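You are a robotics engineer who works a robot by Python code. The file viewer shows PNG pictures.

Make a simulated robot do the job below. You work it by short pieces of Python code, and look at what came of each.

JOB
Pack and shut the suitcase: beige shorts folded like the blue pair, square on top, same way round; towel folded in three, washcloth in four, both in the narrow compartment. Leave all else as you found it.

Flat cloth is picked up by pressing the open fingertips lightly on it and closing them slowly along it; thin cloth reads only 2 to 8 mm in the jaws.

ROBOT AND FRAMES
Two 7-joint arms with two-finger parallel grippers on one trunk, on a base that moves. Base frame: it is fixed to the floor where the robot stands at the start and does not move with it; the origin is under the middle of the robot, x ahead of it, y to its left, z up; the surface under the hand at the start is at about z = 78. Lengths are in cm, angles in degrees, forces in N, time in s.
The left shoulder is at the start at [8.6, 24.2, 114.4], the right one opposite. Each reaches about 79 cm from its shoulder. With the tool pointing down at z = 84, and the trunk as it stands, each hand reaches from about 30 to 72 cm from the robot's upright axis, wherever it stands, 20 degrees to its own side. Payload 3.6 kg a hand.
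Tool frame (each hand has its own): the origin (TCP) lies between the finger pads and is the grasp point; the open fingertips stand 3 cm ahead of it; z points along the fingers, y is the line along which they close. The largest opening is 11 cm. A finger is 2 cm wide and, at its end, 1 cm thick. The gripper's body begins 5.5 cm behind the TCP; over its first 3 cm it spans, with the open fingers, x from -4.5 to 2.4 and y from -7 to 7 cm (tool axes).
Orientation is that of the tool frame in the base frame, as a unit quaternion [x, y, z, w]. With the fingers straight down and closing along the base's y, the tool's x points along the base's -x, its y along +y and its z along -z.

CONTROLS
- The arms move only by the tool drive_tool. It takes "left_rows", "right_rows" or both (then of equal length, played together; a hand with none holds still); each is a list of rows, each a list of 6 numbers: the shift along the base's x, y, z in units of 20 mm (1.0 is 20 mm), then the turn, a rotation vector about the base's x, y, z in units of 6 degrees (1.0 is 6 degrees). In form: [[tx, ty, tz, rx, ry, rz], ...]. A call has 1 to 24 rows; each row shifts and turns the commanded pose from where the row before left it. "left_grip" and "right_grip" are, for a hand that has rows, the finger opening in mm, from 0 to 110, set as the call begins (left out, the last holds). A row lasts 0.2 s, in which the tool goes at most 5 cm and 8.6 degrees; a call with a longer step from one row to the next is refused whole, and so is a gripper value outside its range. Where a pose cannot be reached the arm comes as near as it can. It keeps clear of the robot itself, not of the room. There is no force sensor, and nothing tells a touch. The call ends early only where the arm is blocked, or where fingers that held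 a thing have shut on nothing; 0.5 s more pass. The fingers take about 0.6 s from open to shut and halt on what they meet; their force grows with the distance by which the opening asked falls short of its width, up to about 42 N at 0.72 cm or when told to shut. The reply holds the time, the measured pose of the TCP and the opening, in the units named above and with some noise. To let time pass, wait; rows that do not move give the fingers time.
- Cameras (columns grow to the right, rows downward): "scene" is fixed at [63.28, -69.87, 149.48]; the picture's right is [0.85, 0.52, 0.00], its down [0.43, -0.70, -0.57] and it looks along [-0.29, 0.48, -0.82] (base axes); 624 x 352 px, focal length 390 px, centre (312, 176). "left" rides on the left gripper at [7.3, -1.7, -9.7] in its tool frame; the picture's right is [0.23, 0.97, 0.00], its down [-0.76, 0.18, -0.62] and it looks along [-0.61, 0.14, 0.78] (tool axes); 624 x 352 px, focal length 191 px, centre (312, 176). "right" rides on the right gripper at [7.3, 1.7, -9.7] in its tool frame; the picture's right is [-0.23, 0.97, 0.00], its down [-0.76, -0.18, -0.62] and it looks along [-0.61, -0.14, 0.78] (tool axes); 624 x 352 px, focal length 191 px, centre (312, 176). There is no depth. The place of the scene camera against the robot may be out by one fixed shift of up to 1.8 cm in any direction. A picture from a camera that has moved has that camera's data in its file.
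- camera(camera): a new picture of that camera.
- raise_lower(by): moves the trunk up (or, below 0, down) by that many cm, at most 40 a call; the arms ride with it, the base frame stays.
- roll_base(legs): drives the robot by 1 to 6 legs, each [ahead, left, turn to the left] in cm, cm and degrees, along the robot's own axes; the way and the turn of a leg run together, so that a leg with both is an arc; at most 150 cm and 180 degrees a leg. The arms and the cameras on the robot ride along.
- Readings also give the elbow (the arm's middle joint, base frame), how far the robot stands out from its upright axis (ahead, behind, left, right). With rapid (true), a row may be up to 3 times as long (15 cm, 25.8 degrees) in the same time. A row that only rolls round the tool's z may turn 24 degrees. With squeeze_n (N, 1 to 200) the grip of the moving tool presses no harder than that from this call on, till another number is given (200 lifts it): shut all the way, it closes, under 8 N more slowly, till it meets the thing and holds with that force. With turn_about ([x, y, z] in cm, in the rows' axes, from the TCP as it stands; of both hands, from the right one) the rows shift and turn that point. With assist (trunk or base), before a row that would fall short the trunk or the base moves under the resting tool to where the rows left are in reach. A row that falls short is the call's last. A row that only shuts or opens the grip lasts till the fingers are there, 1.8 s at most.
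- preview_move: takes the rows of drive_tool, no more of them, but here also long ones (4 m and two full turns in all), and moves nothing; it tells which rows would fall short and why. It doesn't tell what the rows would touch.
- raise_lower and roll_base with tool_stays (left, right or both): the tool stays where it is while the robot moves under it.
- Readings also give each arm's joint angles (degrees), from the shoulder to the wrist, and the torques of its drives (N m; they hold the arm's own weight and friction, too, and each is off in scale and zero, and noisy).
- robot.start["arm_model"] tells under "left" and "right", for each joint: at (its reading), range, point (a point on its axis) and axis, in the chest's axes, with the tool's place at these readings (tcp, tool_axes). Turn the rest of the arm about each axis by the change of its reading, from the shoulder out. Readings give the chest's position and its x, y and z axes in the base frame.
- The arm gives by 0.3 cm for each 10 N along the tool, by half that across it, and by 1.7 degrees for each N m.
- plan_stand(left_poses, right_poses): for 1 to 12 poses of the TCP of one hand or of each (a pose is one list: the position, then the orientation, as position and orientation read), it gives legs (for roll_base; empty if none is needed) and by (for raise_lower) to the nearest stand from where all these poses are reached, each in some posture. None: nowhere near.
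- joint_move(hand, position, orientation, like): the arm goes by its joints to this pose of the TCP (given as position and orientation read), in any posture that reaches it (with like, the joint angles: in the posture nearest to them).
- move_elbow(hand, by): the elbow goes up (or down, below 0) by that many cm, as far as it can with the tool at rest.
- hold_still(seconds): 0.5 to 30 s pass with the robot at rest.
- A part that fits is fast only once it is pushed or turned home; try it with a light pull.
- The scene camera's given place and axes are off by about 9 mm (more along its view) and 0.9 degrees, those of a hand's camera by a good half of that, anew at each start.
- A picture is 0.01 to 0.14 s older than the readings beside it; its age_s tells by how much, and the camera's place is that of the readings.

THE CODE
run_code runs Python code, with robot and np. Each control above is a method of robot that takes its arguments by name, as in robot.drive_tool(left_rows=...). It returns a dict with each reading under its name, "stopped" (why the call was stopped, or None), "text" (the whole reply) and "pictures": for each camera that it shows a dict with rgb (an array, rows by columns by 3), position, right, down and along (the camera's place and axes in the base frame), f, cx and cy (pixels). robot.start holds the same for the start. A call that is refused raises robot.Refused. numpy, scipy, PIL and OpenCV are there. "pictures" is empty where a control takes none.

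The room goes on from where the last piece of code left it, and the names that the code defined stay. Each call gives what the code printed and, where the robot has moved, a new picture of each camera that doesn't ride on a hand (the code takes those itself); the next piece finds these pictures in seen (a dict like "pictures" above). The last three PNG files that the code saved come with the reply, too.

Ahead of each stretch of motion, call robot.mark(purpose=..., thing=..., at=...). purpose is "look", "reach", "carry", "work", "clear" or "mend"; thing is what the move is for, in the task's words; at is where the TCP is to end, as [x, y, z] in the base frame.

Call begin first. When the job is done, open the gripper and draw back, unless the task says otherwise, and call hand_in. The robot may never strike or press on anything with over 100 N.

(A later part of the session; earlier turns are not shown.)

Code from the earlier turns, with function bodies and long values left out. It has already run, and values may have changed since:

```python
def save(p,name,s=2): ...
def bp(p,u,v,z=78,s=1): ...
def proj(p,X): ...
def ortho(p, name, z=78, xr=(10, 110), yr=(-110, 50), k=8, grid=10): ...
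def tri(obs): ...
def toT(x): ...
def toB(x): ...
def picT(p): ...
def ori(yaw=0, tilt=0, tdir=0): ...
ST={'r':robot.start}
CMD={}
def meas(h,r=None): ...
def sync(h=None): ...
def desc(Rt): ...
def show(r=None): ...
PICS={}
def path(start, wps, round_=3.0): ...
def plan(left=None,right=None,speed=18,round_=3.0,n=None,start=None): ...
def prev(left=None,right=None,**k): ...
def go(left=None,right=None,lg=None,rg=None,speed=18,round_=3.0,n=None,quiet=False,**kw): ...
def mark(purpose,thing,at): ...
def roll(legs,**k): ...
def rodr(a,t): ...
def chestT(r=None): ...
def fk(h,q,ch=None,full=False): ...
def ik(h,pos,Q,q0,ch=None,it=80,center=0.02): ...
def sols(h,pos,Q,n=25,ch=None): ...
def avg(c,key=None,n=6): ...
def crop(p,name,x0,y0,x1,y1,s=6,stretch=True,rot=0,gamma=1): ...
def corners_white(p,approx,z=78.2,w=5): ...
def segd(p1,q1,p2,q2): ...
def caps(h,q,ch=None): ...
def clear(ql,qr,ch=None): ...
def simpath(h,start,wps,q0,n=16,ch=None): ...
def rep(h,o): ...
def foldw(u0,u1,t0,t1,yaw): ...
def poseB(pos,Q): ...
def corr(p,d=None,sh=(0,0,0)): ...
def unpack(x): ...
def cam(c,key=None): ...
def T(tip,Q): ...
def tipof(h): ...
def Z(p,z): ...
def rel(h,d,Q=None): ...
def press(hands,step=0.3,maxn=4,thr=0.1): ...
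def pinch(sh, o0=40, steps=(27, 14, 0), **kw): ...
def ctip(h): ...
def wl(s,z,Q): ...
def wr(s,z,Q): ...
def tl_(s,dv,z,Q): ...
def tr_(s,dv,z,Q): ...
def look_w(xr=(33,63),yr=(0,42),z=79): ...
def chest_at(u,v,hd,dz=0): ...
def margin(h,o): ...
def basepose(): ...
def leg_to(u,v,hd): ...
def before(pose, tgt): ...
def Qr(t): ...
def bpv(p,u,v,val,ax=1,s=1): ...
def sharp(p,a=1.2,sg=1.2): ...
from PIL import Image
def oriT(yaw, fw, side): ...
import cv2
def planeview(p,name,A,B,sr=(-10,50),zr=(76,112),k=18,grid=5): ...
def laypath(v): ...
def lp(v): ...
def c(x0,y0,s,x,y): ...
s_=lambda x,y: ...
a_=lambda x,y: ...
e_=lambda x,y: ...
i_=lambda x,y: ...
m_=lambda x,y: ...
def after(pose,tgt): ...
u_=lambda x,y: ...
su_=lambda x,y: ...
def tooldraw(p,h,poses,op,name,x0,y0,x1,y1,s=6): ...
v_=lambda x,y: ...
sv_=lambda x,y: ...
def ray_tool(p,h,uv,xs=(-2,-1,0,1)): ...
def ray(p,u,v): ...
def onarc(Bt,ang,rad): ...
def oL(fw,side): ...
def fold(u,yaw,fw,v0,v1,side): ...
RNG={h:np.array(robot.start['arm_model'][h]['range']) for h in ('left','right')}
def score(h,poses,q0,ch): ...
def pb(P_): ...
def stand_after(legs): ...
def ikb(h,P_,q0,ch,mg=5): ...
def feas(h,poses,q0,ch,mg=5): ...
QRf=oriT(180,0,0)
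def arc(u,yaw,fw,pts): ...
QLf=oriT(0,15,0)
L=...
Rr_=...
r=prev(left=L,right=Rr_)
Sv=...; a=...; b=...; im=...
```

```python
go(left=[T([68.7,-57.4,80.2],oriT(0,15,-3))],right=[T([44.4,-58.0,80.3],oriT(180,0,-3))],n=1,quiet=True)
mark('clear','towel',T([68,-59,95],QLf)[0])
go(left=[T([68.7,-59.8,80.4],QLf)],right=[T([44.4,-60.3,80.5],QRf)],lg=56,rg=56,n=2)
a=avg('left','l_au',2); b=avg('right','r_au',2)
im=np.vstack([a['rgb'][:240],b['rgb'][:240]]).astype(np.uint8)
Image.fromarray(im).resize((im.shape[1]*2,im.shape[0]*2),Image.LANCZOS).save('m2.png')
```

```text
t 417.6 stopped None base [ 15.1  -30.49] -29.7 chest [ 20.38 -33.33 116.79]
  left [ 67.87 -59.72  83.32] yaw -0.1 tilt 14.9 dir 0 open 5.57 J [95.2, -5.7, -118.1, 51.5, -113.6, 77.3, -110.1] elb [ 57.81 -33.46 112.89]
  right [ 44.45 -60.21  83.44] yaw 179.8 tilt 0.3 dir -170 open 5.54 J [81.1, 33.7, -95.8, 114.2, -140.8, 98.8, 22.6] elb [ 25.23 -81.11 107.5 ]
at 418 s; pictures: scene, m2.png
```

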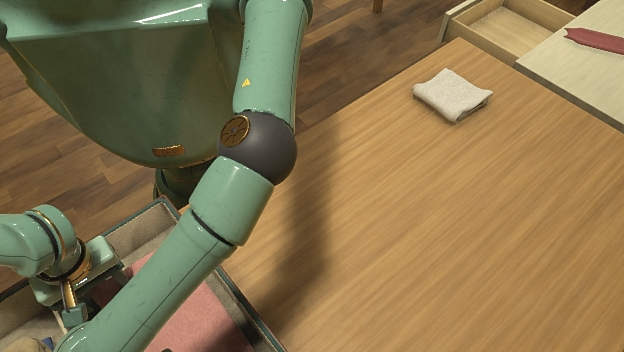

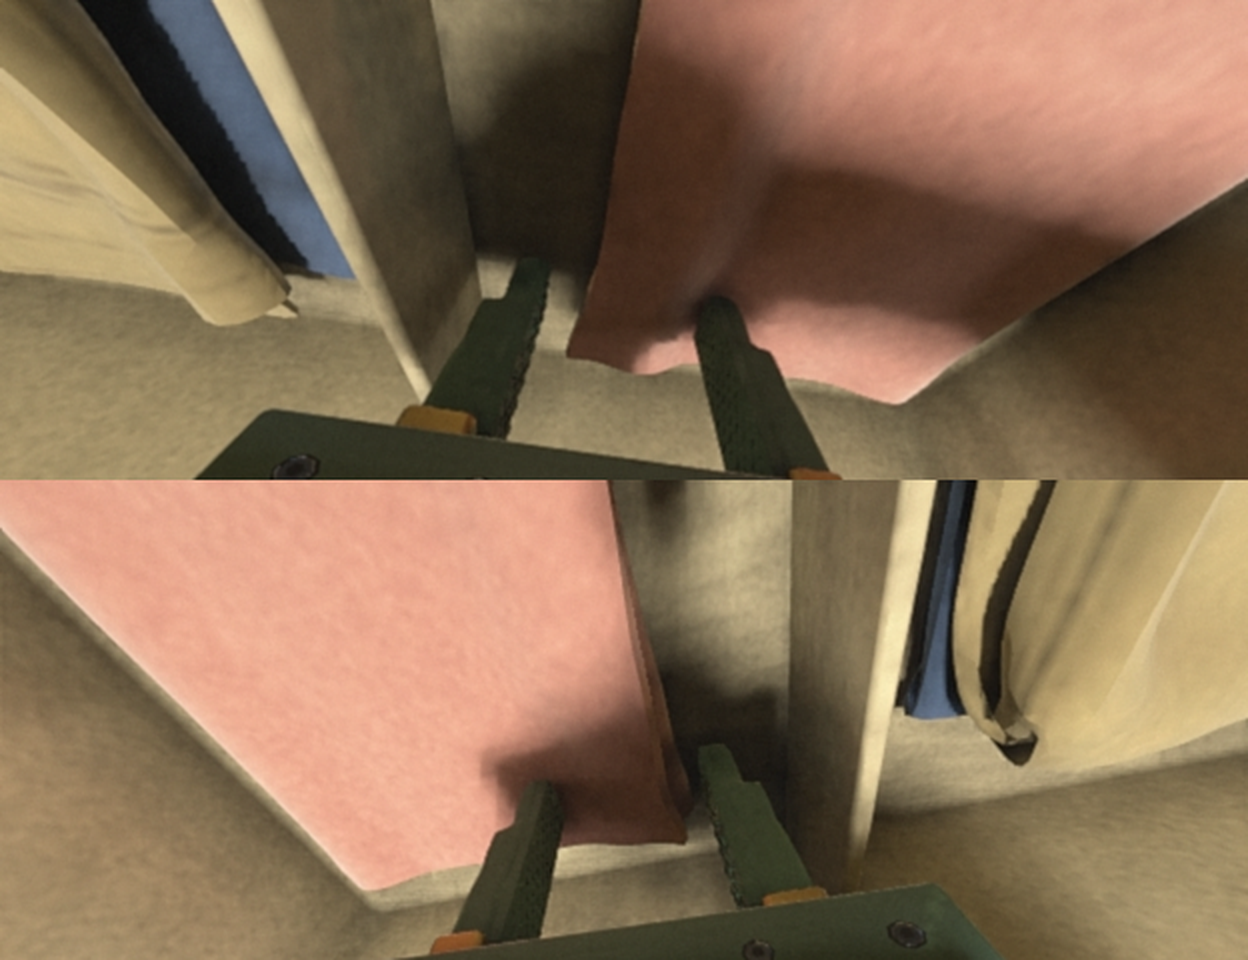

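```python
L=[T([68.7,-59.8,85],QLf),T([66,-59,95],oriT(0,10,0))]; Rr_=[T([44.6,-60.3,85],QRf),T([44,-60.3,95],oriT(180,8,0))]
r=prev(left=L,right=Rr_)
if 'every row' in r['text']:
    go(left=L,right=Rr_,speed=14)
    Sv=avg('scene','s_av',3)
    a=avg('left','l_av',4); b=avg('right','r_av',4)
    ortho(a,'o1.png',z=80.5,xr=(34,80),yr=(-72,-38),k=16,grid=2); ortho(b,'o2.png',z=80.5,xr=(34,80),yr=(-72,-38),k=16,grid=2)
    Image.fromarray(np.hstack([np.array(Image.open('o1.png')),np.array(Image.open('o2.png'))])).save('m.png')
    im=np.vstack([sharp(a)['rgb'][:200,160:520],sharp(b)['rgb'][:200,100:460]]).clip(0,255).astype(np.uint8)
    Image.fromarray(im).resize((im.shape[1]*3,im.shape[0]*3),Image.LANCZOS).save('m2.png'); crop(sharp(Sv),'s.png',0,170,320,352,4)
```

```text
every row is in reach
t 419.6 stopped None base [ 15.1  -30.49] -29.7 chest [ 20.4  -33.32 116.78]
  left [ 65.43 -58.89  98.01] yaw -0.1 tilt 9.9 dir -2 open 5.57 J [113.0, 0.7, -112.3, 66.4, -105.2, 90.5, -114.2] elb [ 59.52 -30.55 122.68]
  right [ 43.64 -60.14  97.89] yaw 179.9 tilt 7.8 dir -1 open 5.54 J [95.8, 39.3, -85.5, 128.6, -132.7, 108.9, 24.3] elb [ 23.79 -83.32 115.1 ]
at 420 s; pictures: scene, m.png, m2.png, s.png
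```

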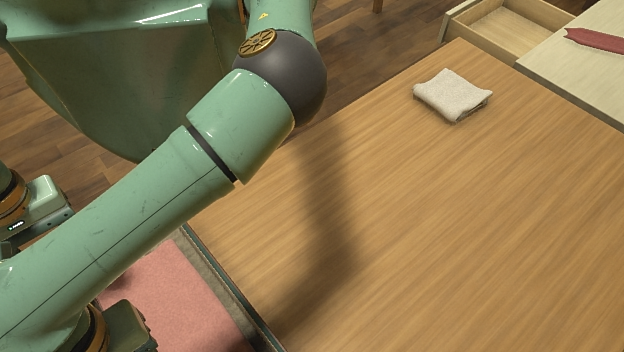

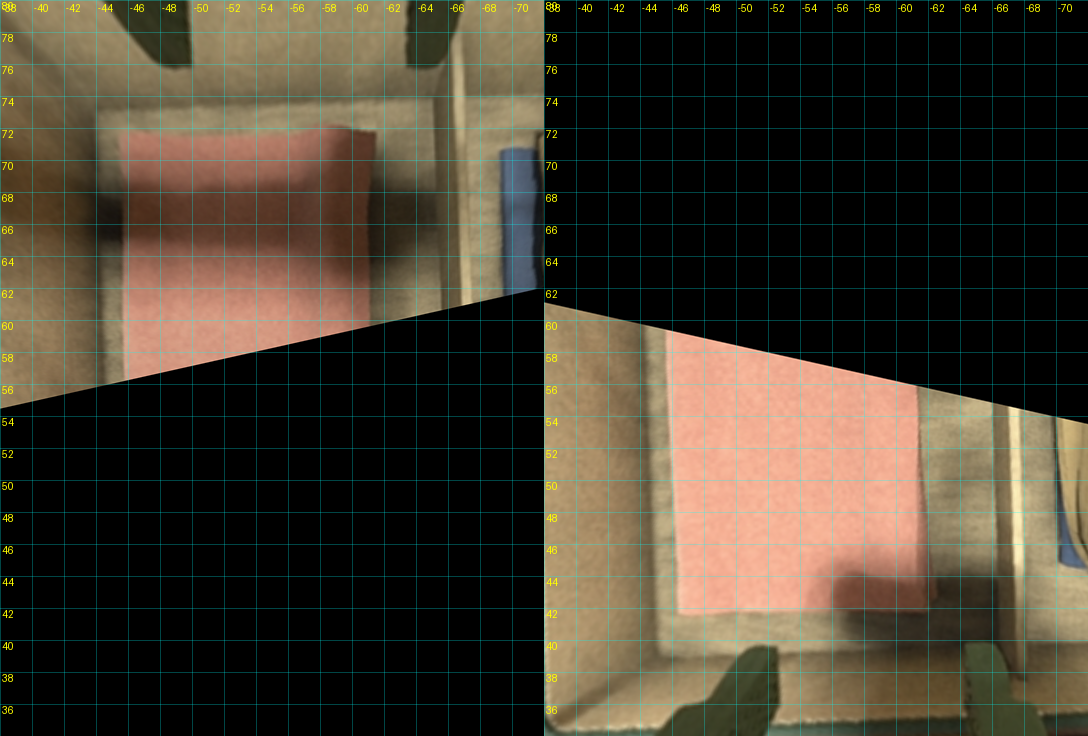

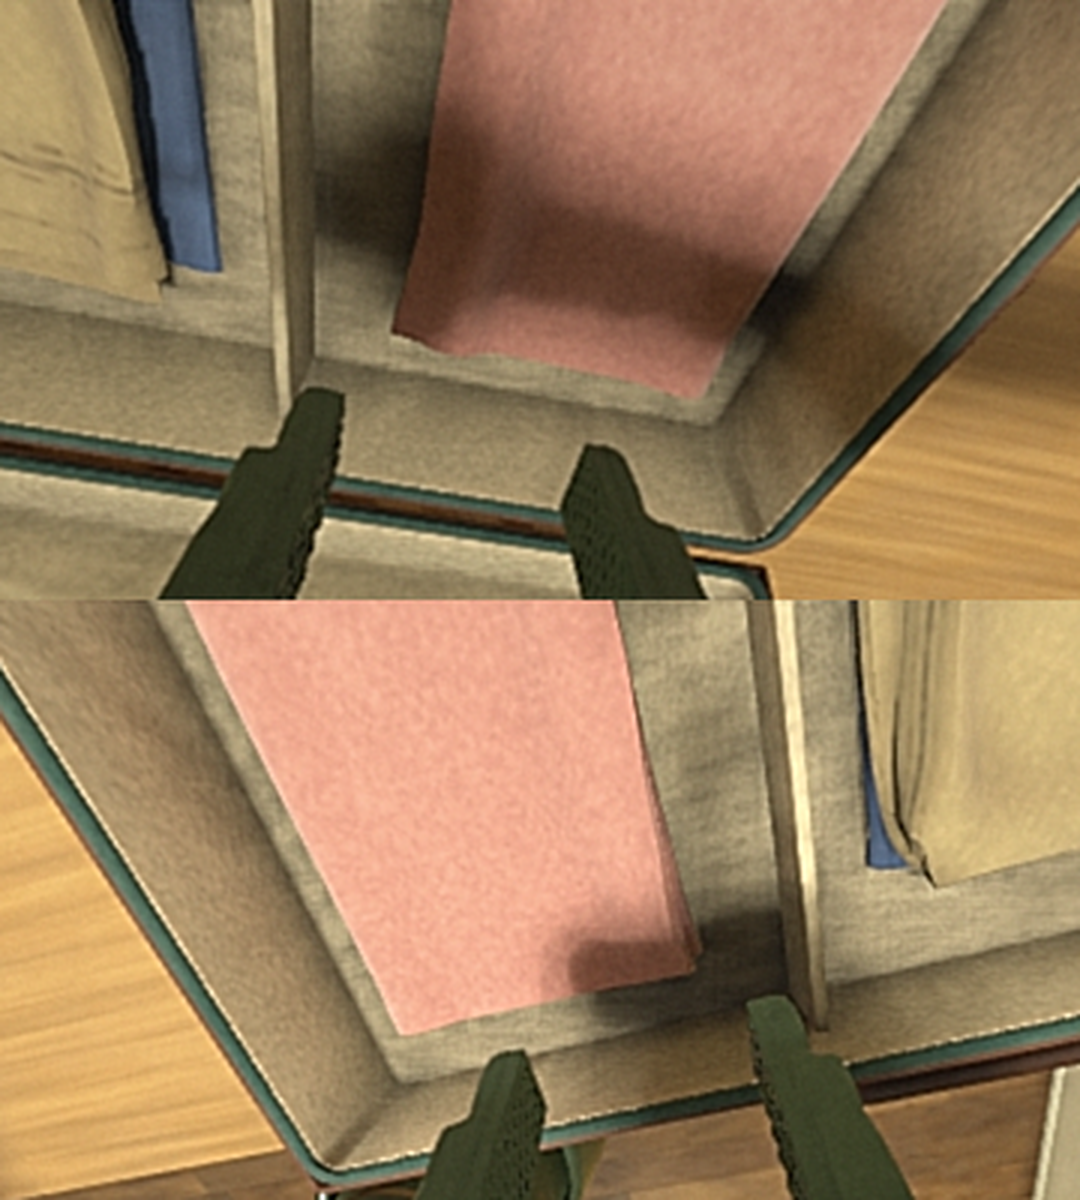

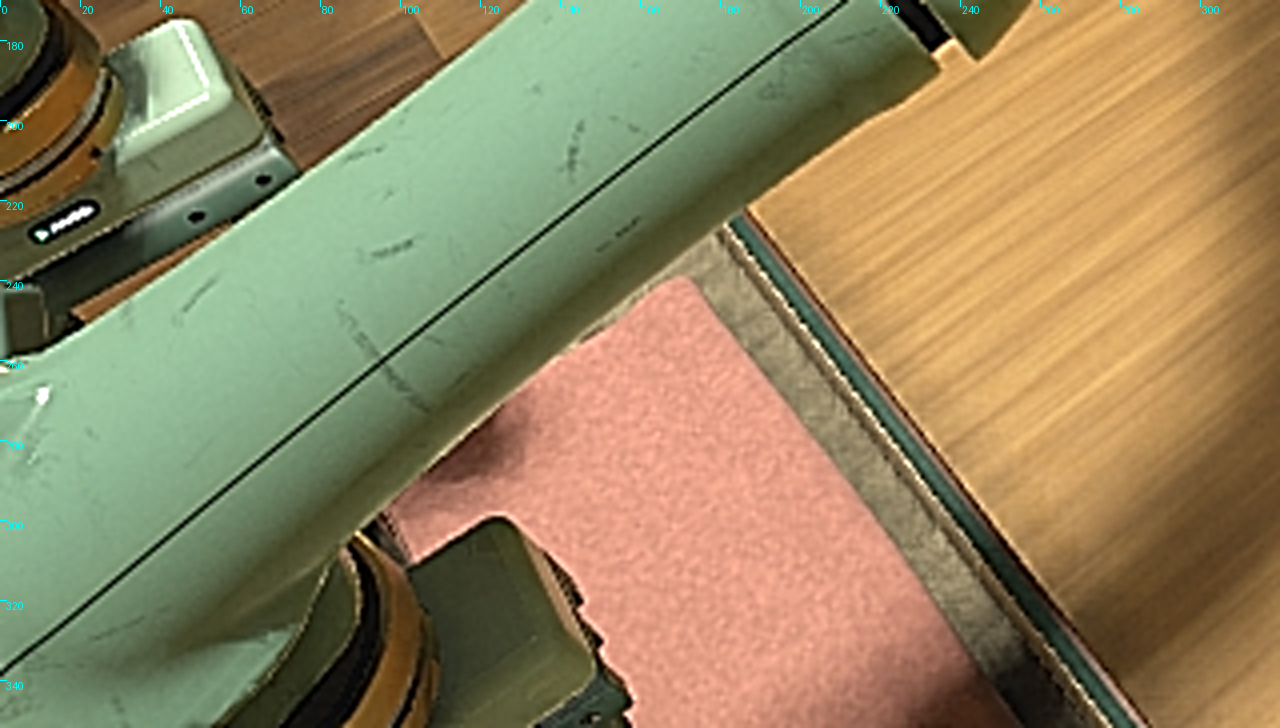

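```python
A1=PICS['l_au']; A2=PICS['l_av']; A0=PICS['l_at']
crop(sharp(A1),'a.png',260,100,460,210,6,gamma=0.7); crop(sharp(A2),'b.png',270,60,410,145,9,gamma=0.7); crop(sharp(A0),'c.png',280,120,350,225,10,gamma=0.6)
```

```text
at 420 s; pictures: a.png, b.png, c.png
```

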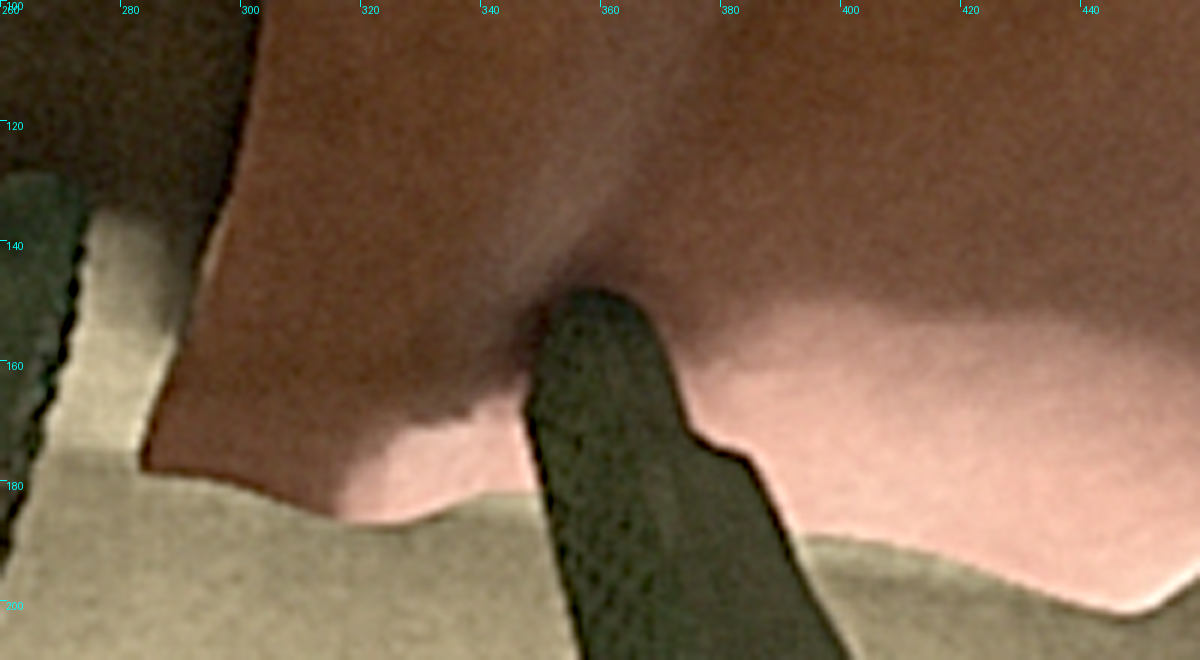

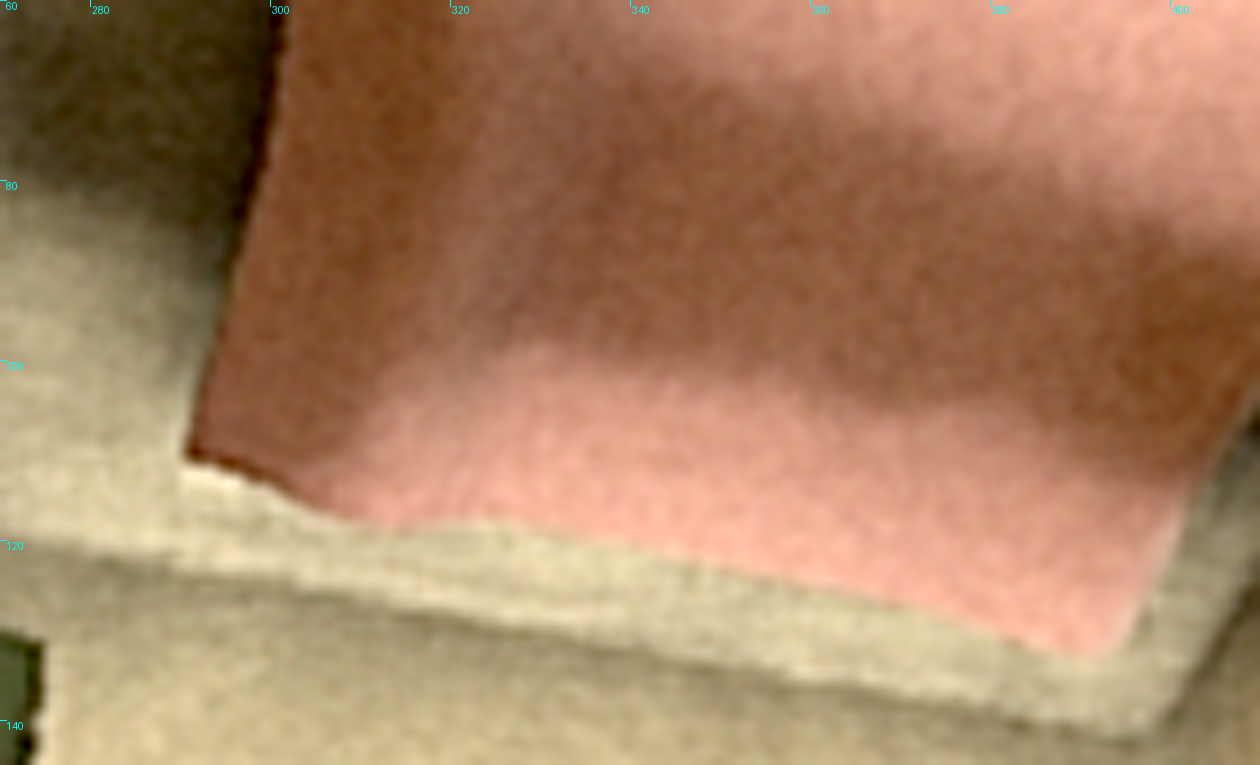

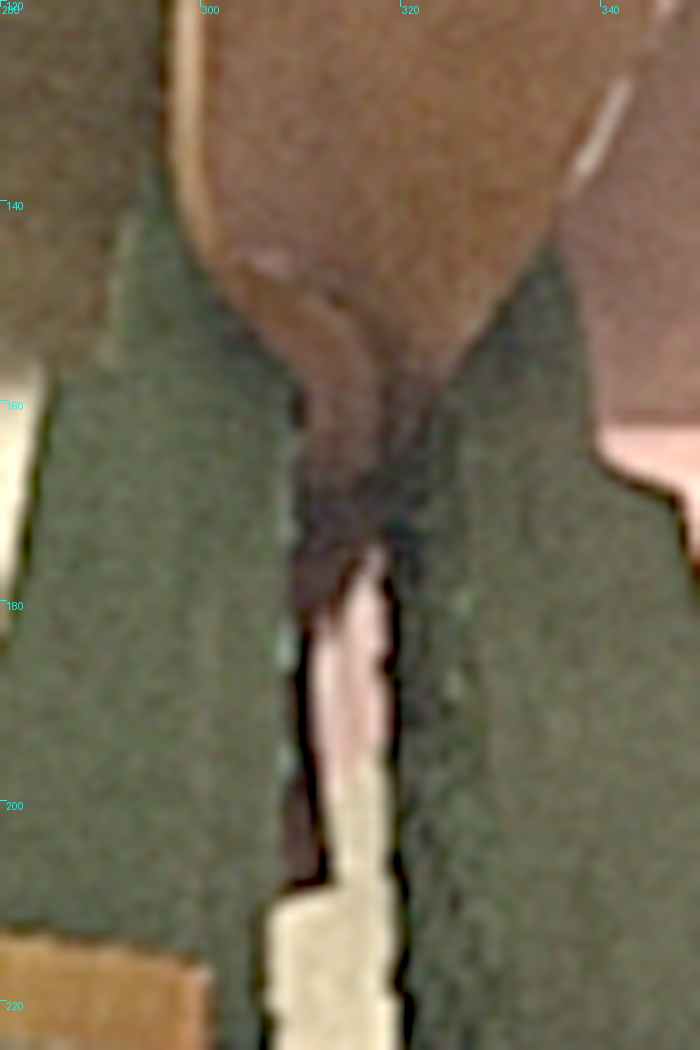

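```python
p1=lambda x,y:(A1,)+c(260,100,6,x,y); p2=lambda x,y:(A2,)+c(270,60,9,x,y)
print('corner',tri([p1(141,470),p2(184,460)]))
print('hump',tri([p1(380,526),p2(395,533)]))
print('left corner',tri([p1(1135,615),p2(1100,658)]))
X=tri([p1(141,470),p2(184,460)])[0]
for xy in [(184,460),(260,485),(395,533),(480,520),(700,560),(950,610),(1100,658)]:
    print(xy,bpv(A2,*c(270,60,9,*xy),71.6,0))
print('floor corner',tri([(A1,207.5*0+0+0+(476/2),(258/2+0))]*1+[(A2,)+c(160,0,3,313,358)]) if False else '')
```

```text
corner (array([ 71.1 , -61.49,  81.51]), [array([-0.5, -0. ]), array([0.3, 0. ])])
hump (array([ 71.63, -58.11,  81.39]), [array([0.1, 0. ]), array([-0.1, -0. ])])
left corner (array([ 71.6 , -45.92,  80.67]), [array([ 1.1, -0.4]), array([-0.6,  0.4])])
(184, 460) [ 71.6  -61.57  80.65]
(260, 485) [ 71.6  -60.32  80.9 ]
(395, 533) [ 71.6  -58.11  81.43]
(480, 520) [ 71.6  -56.73  80.5 ]
(700, 560) [ 71.6  -52.95  80.23]
(950, 610) [ 71.6  -48.45  80.06]
(1100, 658) [ 71.6  -45.79  80.53]
floor corner
at 420 s; pictures: none, as the robot has not moved
```

```python
QW=ori(0,0,0)
L=[T([64,-38,97],oriT(0,6,0)),T([56,0,93],QW),T([49,23,86],QW)]
Rr_=[T([47,-70,96],ori(140,4,0)),T([54,-74,92],ori(90,0,0))]
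r=prev(left=L+[T([49,23,79],QW)],right=Rr_)
o=simpath('left',CMD['left'],L+[T([49,23,79],QW)],np.array(ST['r']['left_joint angles'])); rep('left',o); print([np.round(x[2]) for x in o[::3]])
p=PICS['wash_right']; save(p,'a.png')
Sv=avg('scene','s_aw',8); crop(sharp(Sv),'s.png',400,55,505,135,11)
```

```text
left hand would fall short: row 12, 13, 20, 21, 22 (row 12: joint 4 at its end (1 is at the shoulder); short by 1.0 cm and 0.0 degrees; another posture of the arm reaches the last pose; with assist the robot looks for a place from which the rows are in reach)
   left maxerr 11.36 margin [49.  7. 26.  0. 36. 53.  0.] q0 [ 114.   -0. -114.   65. -103.   90. -114.] q1 [  72.  131. -121.  103.  -89.   43. -172.]
[array([ 59., -31., 123.]), array([ 64., -13., 125.]), array([ 59.,   6., 118.]), array([ 42.,  10., 136.]), array([ 34.,  13., 134.]), array([ 32.,  17., 124.])]
at 420 s; pictures: scene, a.png, s.png
```

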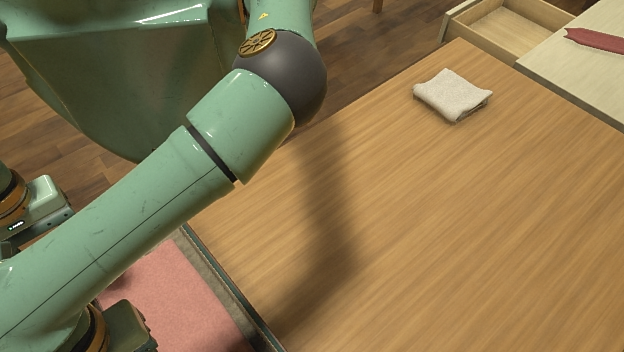

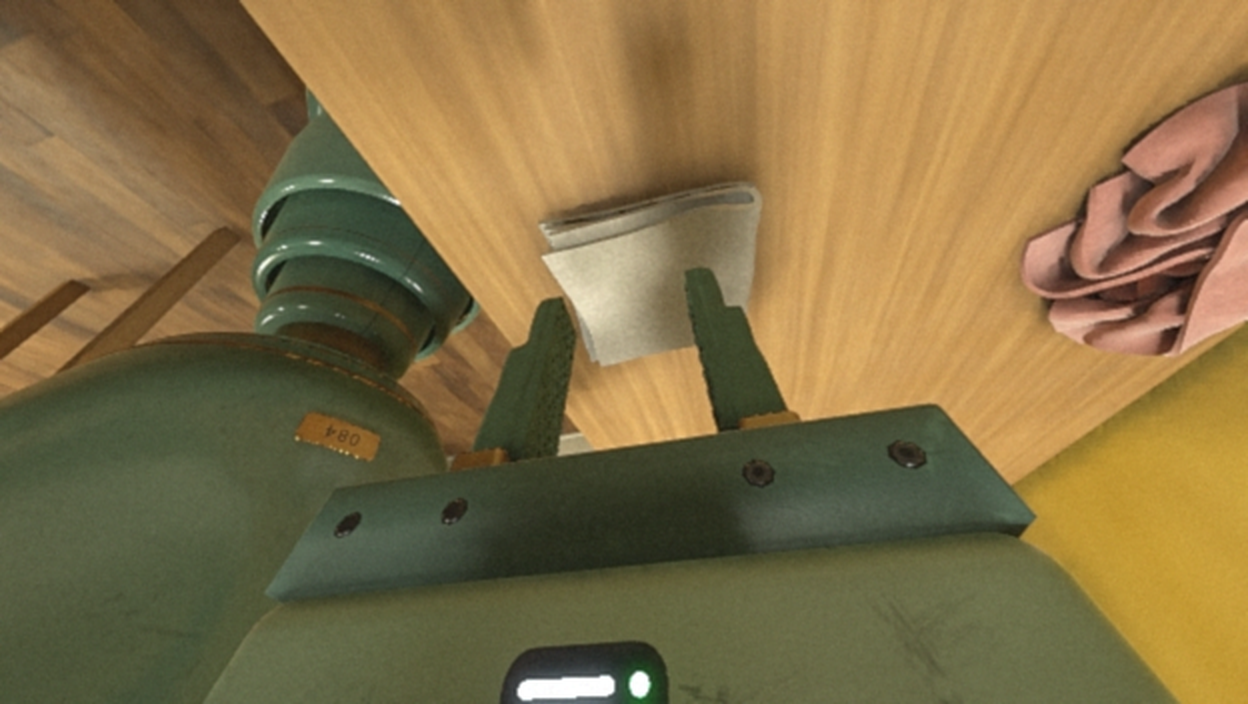

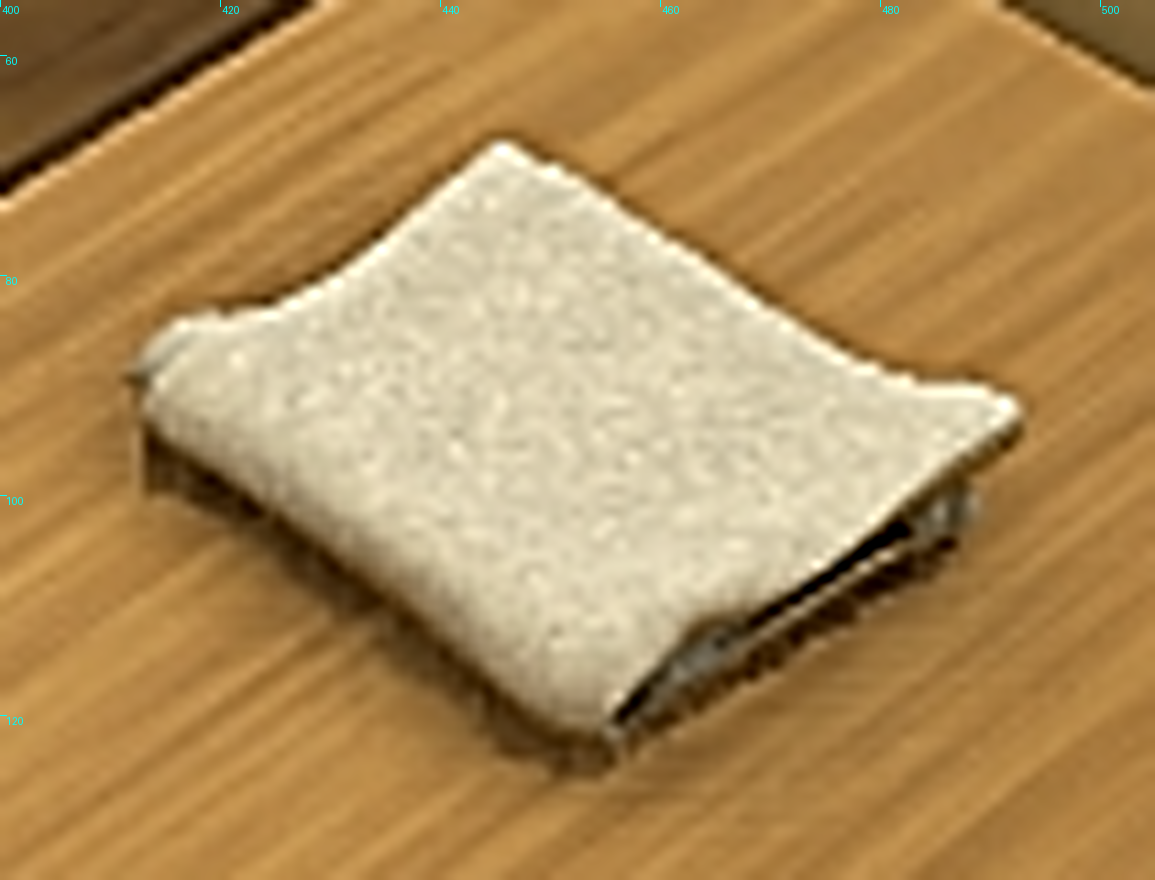

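```python
p=cam('scene','s_a')
Image.fromarray(p['rgb']).resize((1248,704),Image.LANCZOS).save('s_a.png')
show()
```

```text
t 419.6 stopped None base [ 15.1  -30.49] -29.7 chest [ 20.4  -33.32 116.78]
  left [ 65.43 -58.89  98.01] yaw -0.1 tilt 9.9 dir -2 open 5.57 J [113.0, 0.7, -112.3, 66.4, -105.2, 90.5, -114.2] elb [ 59.52 -30.55 122.68]
  right [ 43.64 -60.14  97.89] yaw 179.9 tilt 7.8 dir -1 open 5.54 J [95.8, 39.3, -85.5, 128.6, -132.7, 108.9, 24.3] elb [ 23.79 -83.32 115.1 ]
at 420 s; pictures: s_a.png
```

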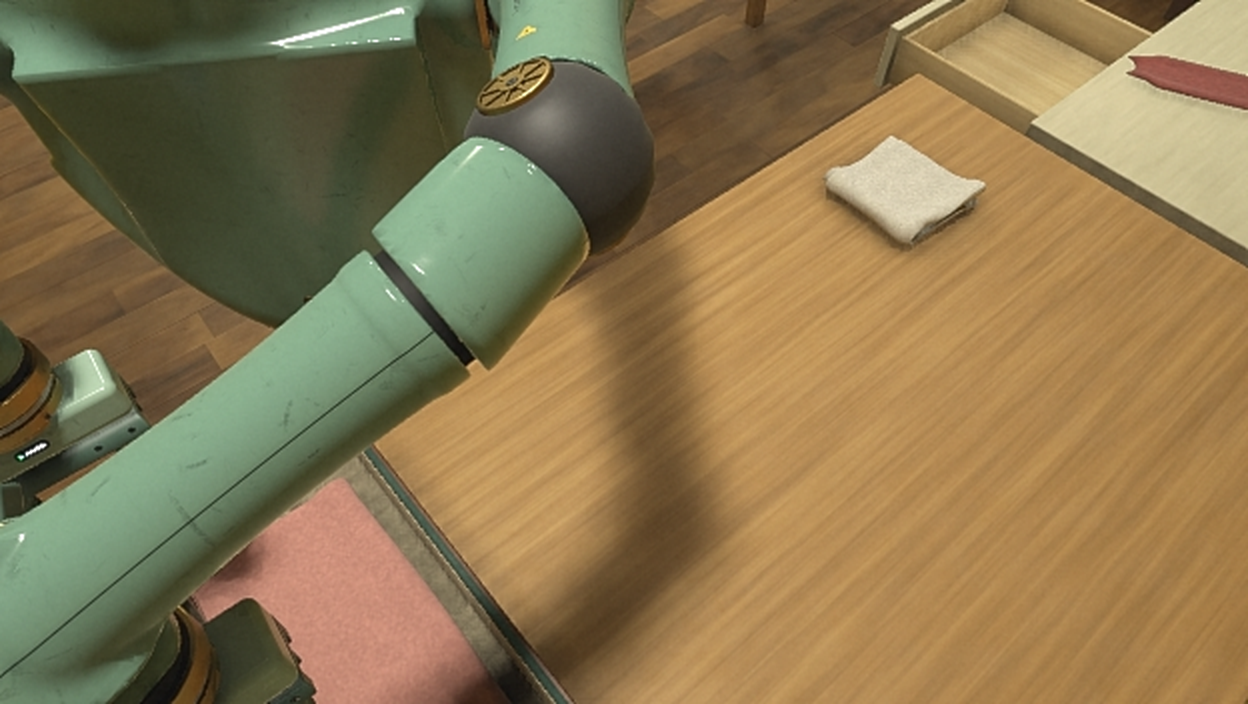

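```python
p=avg('scene','s_a',8)
crop(p,'wc.png',400,55,510,135,10)
pl=avg('left','l_a',4); pr=avg('right','r_a',4)
Image.fromarray(np.vstack([cv2.resize(pl['rgb'],None,fx=2,fy=2,interpolation=cv2.INTER_CUBIC),cv2.resize(pr['rgb'],None,fx=2,fy=2,interpolation=cv2.INTER_CUBIC)]).clip(0,255).astype('uint8')).save('hands.png')
ortho(p,'wc_o.png',z=79.5,xr=(35,65),yr=(12,42),k=30,grid=5)
print(list(PICS.keys())[-40:])
```

```text
['r_af', 's_af', 'r_ag', 's_ag', 'r_ah', 's_ah', 'l_ai', 'r_ai', 's_ai', 's_aj', 's_ak', 'l_ak', 'r_ak', 's_al', 'l_al', 'r_al', 's_am', 's_an', 'l_an', 'r_an', 's_ao', 'l_ao', 'r_ao', 's_ap', 'l_ap', 'r_ap', 's_aq', 's_ar', 's_as', 'l_as', 'r_as', 's_at', 'l_at', 'r_at', 'l_au', 'r_au', 's_av', 'l_av', 'r_av', 's_aw']
at 420 s; pictures: wc.png, hands.png, wc_o.png
```

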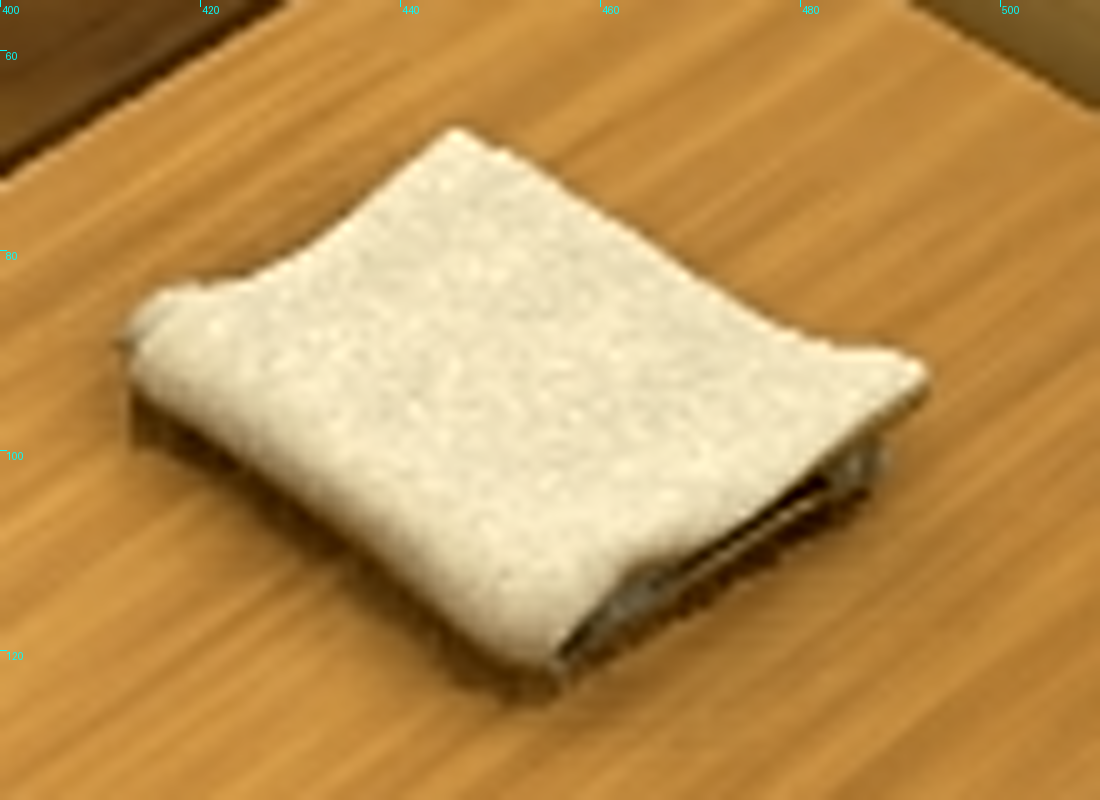

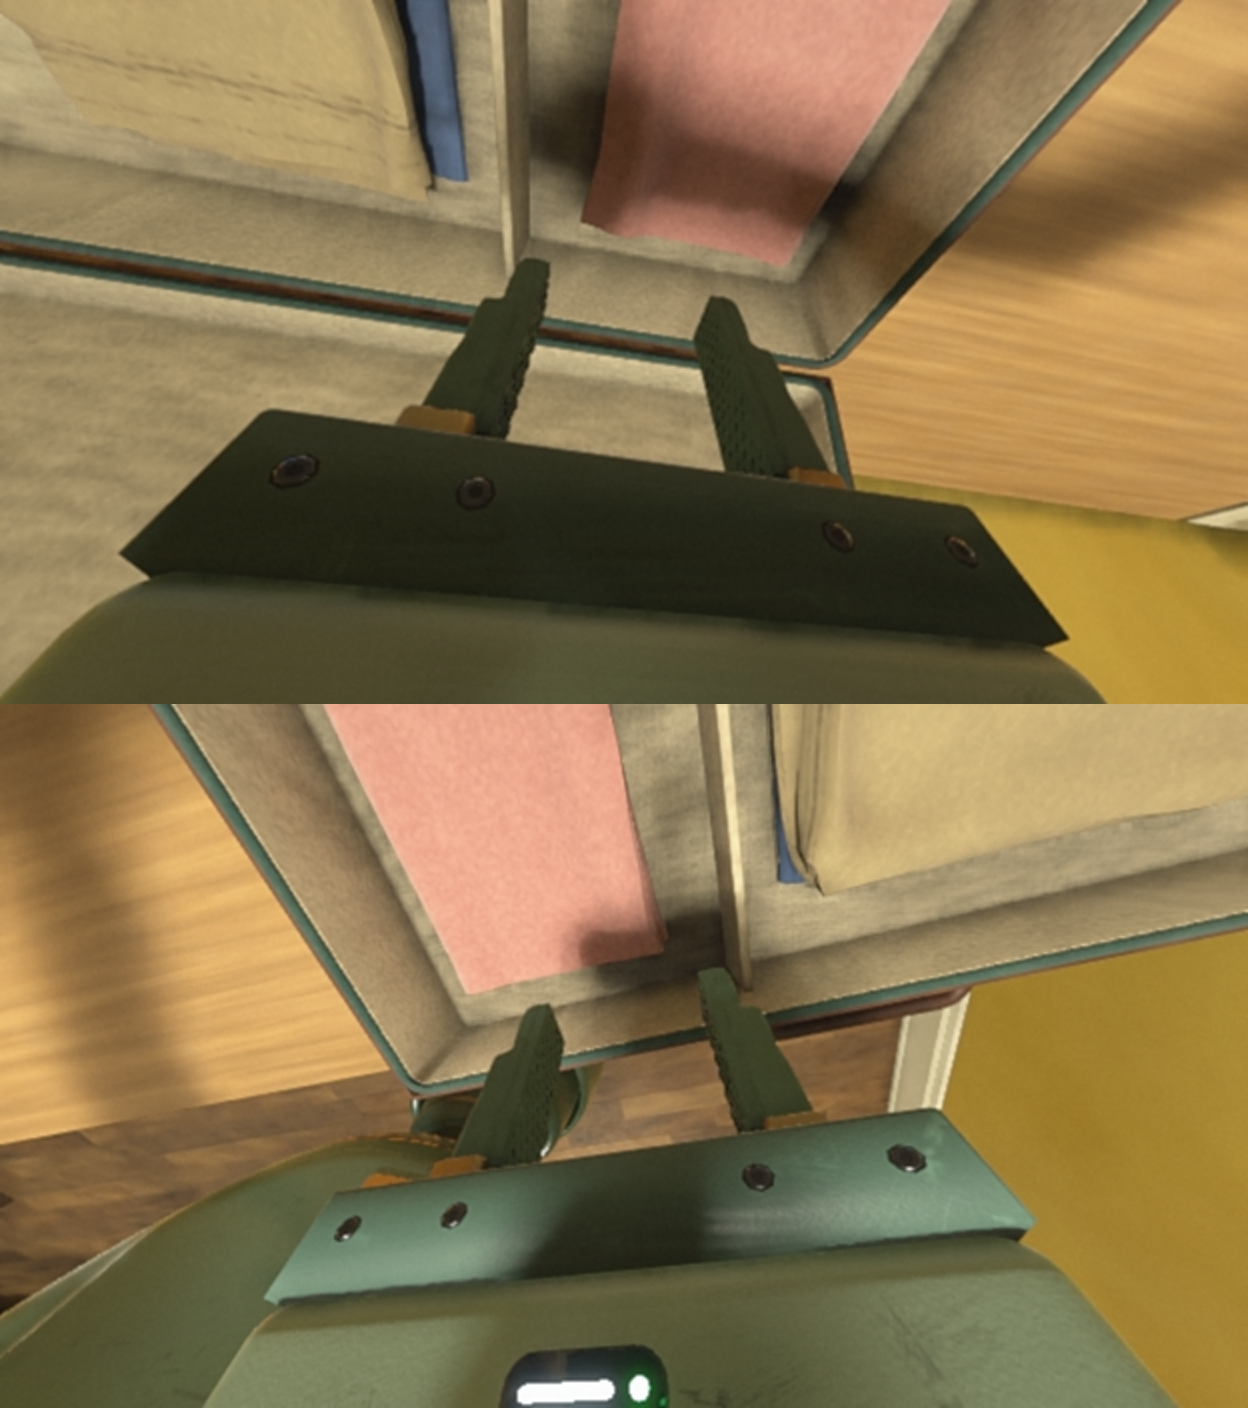

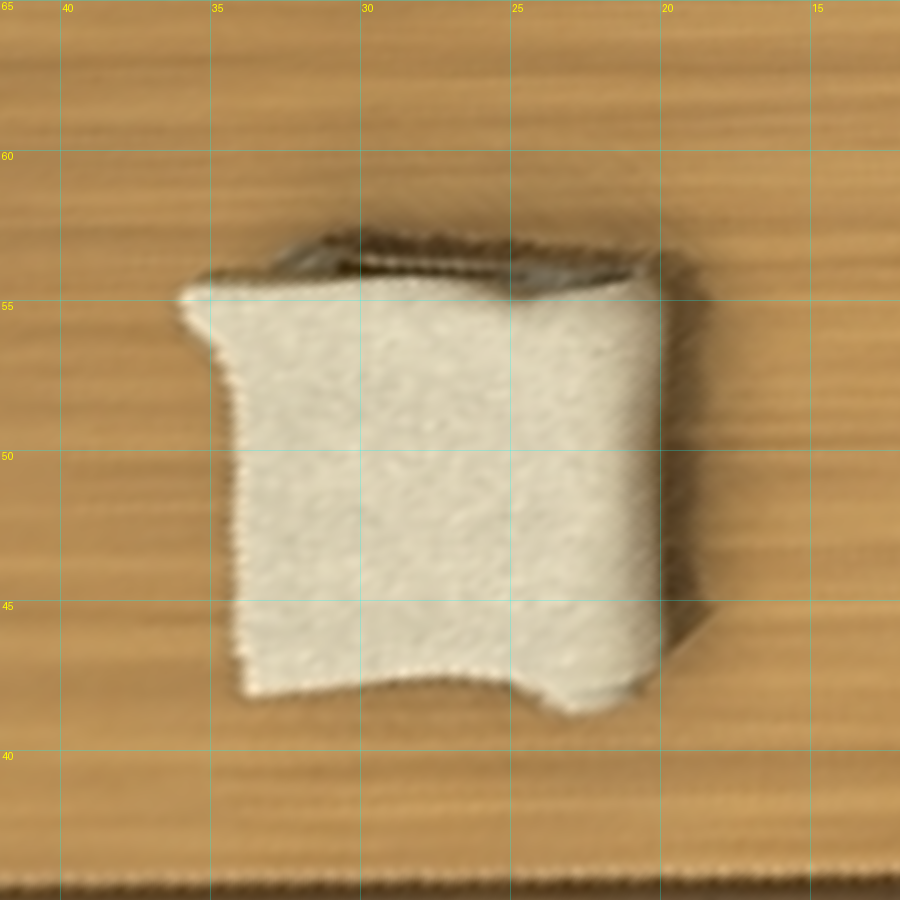

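```python
pl=avg('left','l_a',10)
crop(pl,'corner.png',270,40,420,145,8,gamma=0.8)
print(RNG)
ch=chestT(); print(ch[0])
qL=np.array(ST['r']['left_joint angles']); qR=np.array(ST['r']['right_joint angles'])
for yaw in (0,180):
    for z in (78.8,84,100):
        q,e=ikb('left',T([49,23,z],ori(yaw)),qL,ch); print(yaw,z,q.round(0),round(e,2))
for u in (48,58):
    for z in (82,92,100):
        q,e=ikb('left',T([u,-53.7,z],ori(90)),qL,ch); print(u,z,q.round(0),round(e,2))
```

```text
{'left': array([[ -66.,  170.],
       [ -23.,  147.],
       [-147.,  147.],
       [   2.,  144.],
       [-164.,  164.],
       [-164.,  164.],
       [-172.,  172.]]), 'right': array([[ -66.,  170.],
       [ -23.,  147.],
       [-147.,  147.],
       [   2.,  144.],
       [-164.,  164.],
       [-164.,  164.],
       [-172.,  172.]])}
[ 20.4  -33.32 116.78]
0 78.8 [  38.  121. -112.  110.  -90.   11. -167.] 3.75
0 84 [  33.  129. -106.  117.  -90.   12. -167.] 4.97
0 100 [  20.  142.  -95.  125.  -84.   13. -167.] 12.21
180 78.8 [  55.   97. -111.  100. -148.  108. -167.] 0.0
180 84 [  21.  109.  -79.  108. -131.   94. -167.] 0.02
180 100 [  34.  139.  -78.  132. -144.   99. -167.] 0.0
48 82 [  86.    6.  -98.   96. -134.   98.    2.] 0.0
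48 92 [ 104.    6.  -99.  101. -116.   97.    5.] 0.01
48 100 [  89.    5. -128.   67.   -2.  131.   81.] 0.06
58 82 [ 111.   -5. -131.   94. -125.   74. -155.] 0.0
58 92 [ 128.   -9. -130.  103. -122.   81. -153.] 0.0
58 100 [ 137.    4. -122.  110. -117.   74. -155.] 0.0
at 420 s; pictures: corner.png
```

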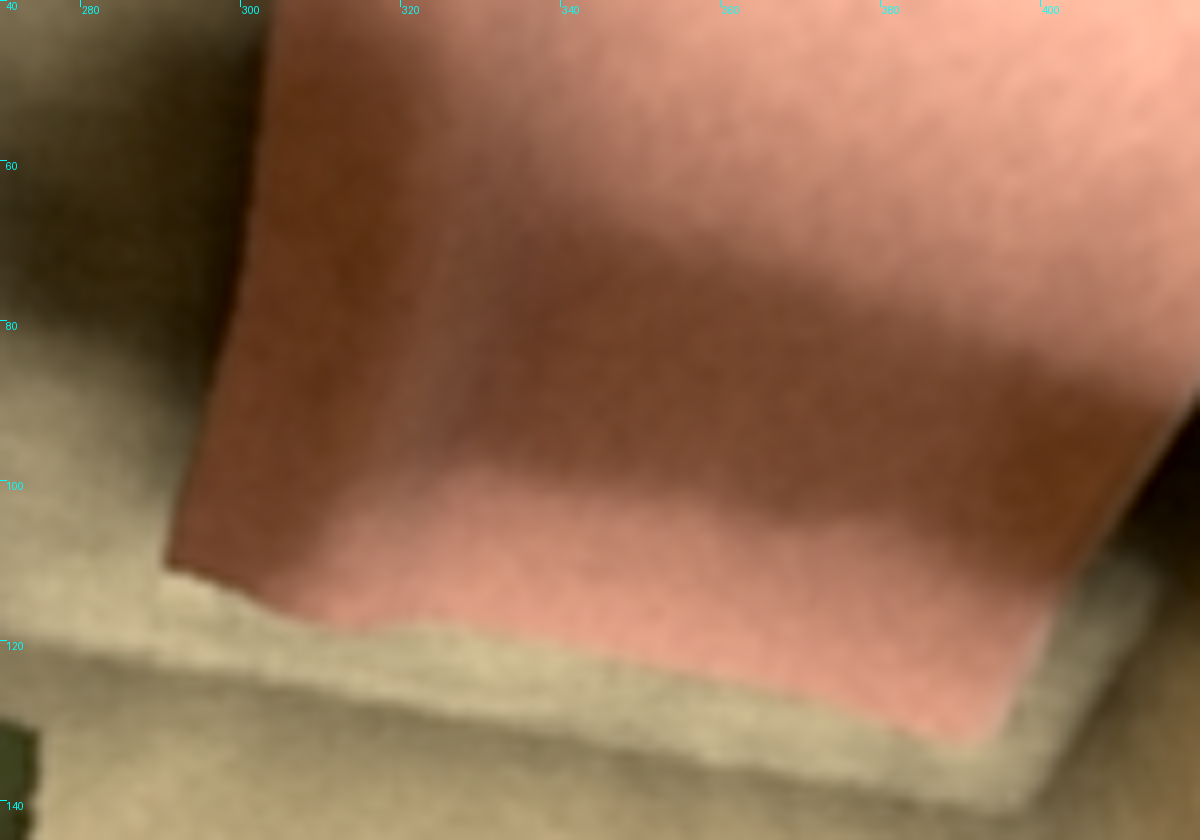

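```python
def trace(h,start,wps,q0,ch,n=24,mg=5,pr=True):
    f,L=path(start,wps); q=np.array(q0,float); worst=0; qs=[]
    for t in np.linspace(0,1,n):
        P_=f(t); q,e=ikb(h,P_,q,ch,mg); worst=max(worst,e); qs.append(q)
        if pr: print(np.round(P_[0],0),desc(P_[1]),q.round(0),round(e,2))
    return q,worst,np.array(qs)
wp=[T([68,-30,97],ori(50)),T([64,2,92],ori(125)),T([49,22.5,85],ori(180)),T([49,22.5,78.8],ori(180))]
q1,w,_=trace('left',CMD['left'],wp,qL,ch,n=14)
r=prev(left=wp)
wp2=[T([49,25,98],ori(180)),T([62,0,101],ori(150)),T([62,-30,101],ori(110)),T([48,-53.7,100],ori(90)),T([48,-53.7,92],ori(90)),T([58,-53.7,82],ori(90))]
q2,w,_=trace('left',wp[-1],wp2,q1,ch,n=14)
r=prev(left=wp+wp2)
```

```text
[ 65. -59.  98.] yaw 0.0 tilt 10.0 dir 0 [ 113.    0. -113.   65. -105.   91. -115.] 0.0
[ 66. -51.  99.] yaw 14.5 tilt 7.2 dir 7 [ 116.   16. -112.   86. -107.   91.  -97.] 0.0
[ 67. -42.  99.] yaw 29.0 tilt 4.3 dir 14 [ 119.   32. -113.  100. -107.   92.  -84.] 0.0
[ 68. -34. 100.] yaw 43.4 tilt 1.4 dir 22 [ 122.   47. -114.  110. -108.   94.  -76.] 0.0
[ 68. -27.  99.] yaw 58.0 tilt 0.0 dir 0 [ 125.   61. -117.  118. -111.   97.  -69.] 0.0
[ 67. -20.  98.] yaw 72.8 tilt 0.0 dir 0 [ 127.   74. -119.  124. -117.  101.  -61.] 0.0
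[ 66. -14.  97.] yaw 87.5 tilt 0.0 dir 0 [ 128.   88. -119.  127. -124.  108.  -58.] 0.0
[65. -8. 97.] yaw 102.3 tilt 0.0 dir 0 [ 126.  101. -115.  128. -131.  115.  -58.] 0.0
[64. -1. 96.] yaw 117.0 tilt 0.0 dir 0 [ 123.  112. -110.  126. -136.  118.  -58.] 0.0
[62.  5. 94.] yaw 131.7 tilt 0.0 dir 0 [ 120.  123. -108.  124. -139.  119.  -56.] 0.0
[58. 10. 92.] yaw 146.5 tilt 0.0 dir 0 [ 112.  133. -104.  123. -136.  111.  -49.] 0.0
[54. 15. 90.] yaw 161.2 tilt 0.0 dir 0 [ 107.  142. -104.  118. -131.  102.  -42.] 0.0
[50. 21. 88.] yaw 175.9 tilt 0.0 dir 0 [  83.  142. -108.  111. -107.   70.  -27.] 0.0
[49. 22. 82.] yaw 180.0 tilt 0.0 dir 0 [  92.  139. -121.  103. -110.   63.  -24.] 0.0
every row is in reach
[49. 22. 82.] yaw 180.0 tilt 0.0 dir 0 [  92.  139. -121.  103. -110.   63.  -24.] 0.0
[49. 24. 92.] yaw 180.0 tilt 0.0 dir 0 [  67.  142. -105.  107.  -87.   59.  -31.] 0.01
[ 49.  24. 100.] yaw 179.8 tilt 0.0 dir 0 [  -7.  142. -101.  107.   21.   51. -109.] 0.02
[ 54.  16. 102.] yaw 169.4 tilt 0.0 dir 0 [ -61.  142.  -98.  112.   45.  103. -163.] 4.36
[ 58.   8. 103.] yaw 159.0 tilt 0.0 dir 0 [ -60.  142.  -94.  106.   39.  109. -167.] 12.75
[ 62.  -1. 104.] yaw 148.3 tilt 0.0 dir 0 [ 28. 142. -44. 129. -71.  61. -21.] 0.0
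[ 62. -11. 104.] yaw 135.2 tilt 0.0 dir 0 [ 16. 141. -22. 134. -70.  59. -13.] 0.0
[ 62. -21. 104.] yaw 122.1 tilt 0.0 dir 0 [ -2. 142.   4. 132. -69.  59.  -8.] 0.0
[ 61. -31. 104.] yaw 109.5 tilt 0.0 dir 0 [-23. 142.  32. 125. -77.  69.  -4.] 0.0
[ 57. -39. 104.] yaw 102.4 tilt 0.0 dir 0 [ -61.  142.   80.  121. -107.  101.    2.] 0.09
[ 52. -47. 103.] yaw 95.3 tilt 0.0 dir 0 [ -61.  142.   81.  125. -103.   90.    3.] 8.16
[ 48. -54. 100.] yaw 90.0 tilt 0.0 dir 0 [ -61.  142.   77.  127. -102.   78.    5.] 14.44
[ 51. -54.  92.] yaw 90.0 tilt 0.0 dir 0 [ -61.  142.   64.  126. -105.   66.    6.] 15.33
[ 58. -54.  85.] yaw 90.0 tilt 0.0 dir 0 [ -61.  142.   54.  119. -104.   56.    1.] 16.48
left hand would fall short: row 14, 15, 16, 17, 18, 19, 20, 21, 22, 23, 24 (row 14: joint 1, 2 at its end (1 is at the shoulder); short by 1.7 cm and 2.0 degrees; another posture of the arm reaches the last pose; with assist the robot looks for a place from which the rows are in reach)
at 420 s; pictures: scene
```

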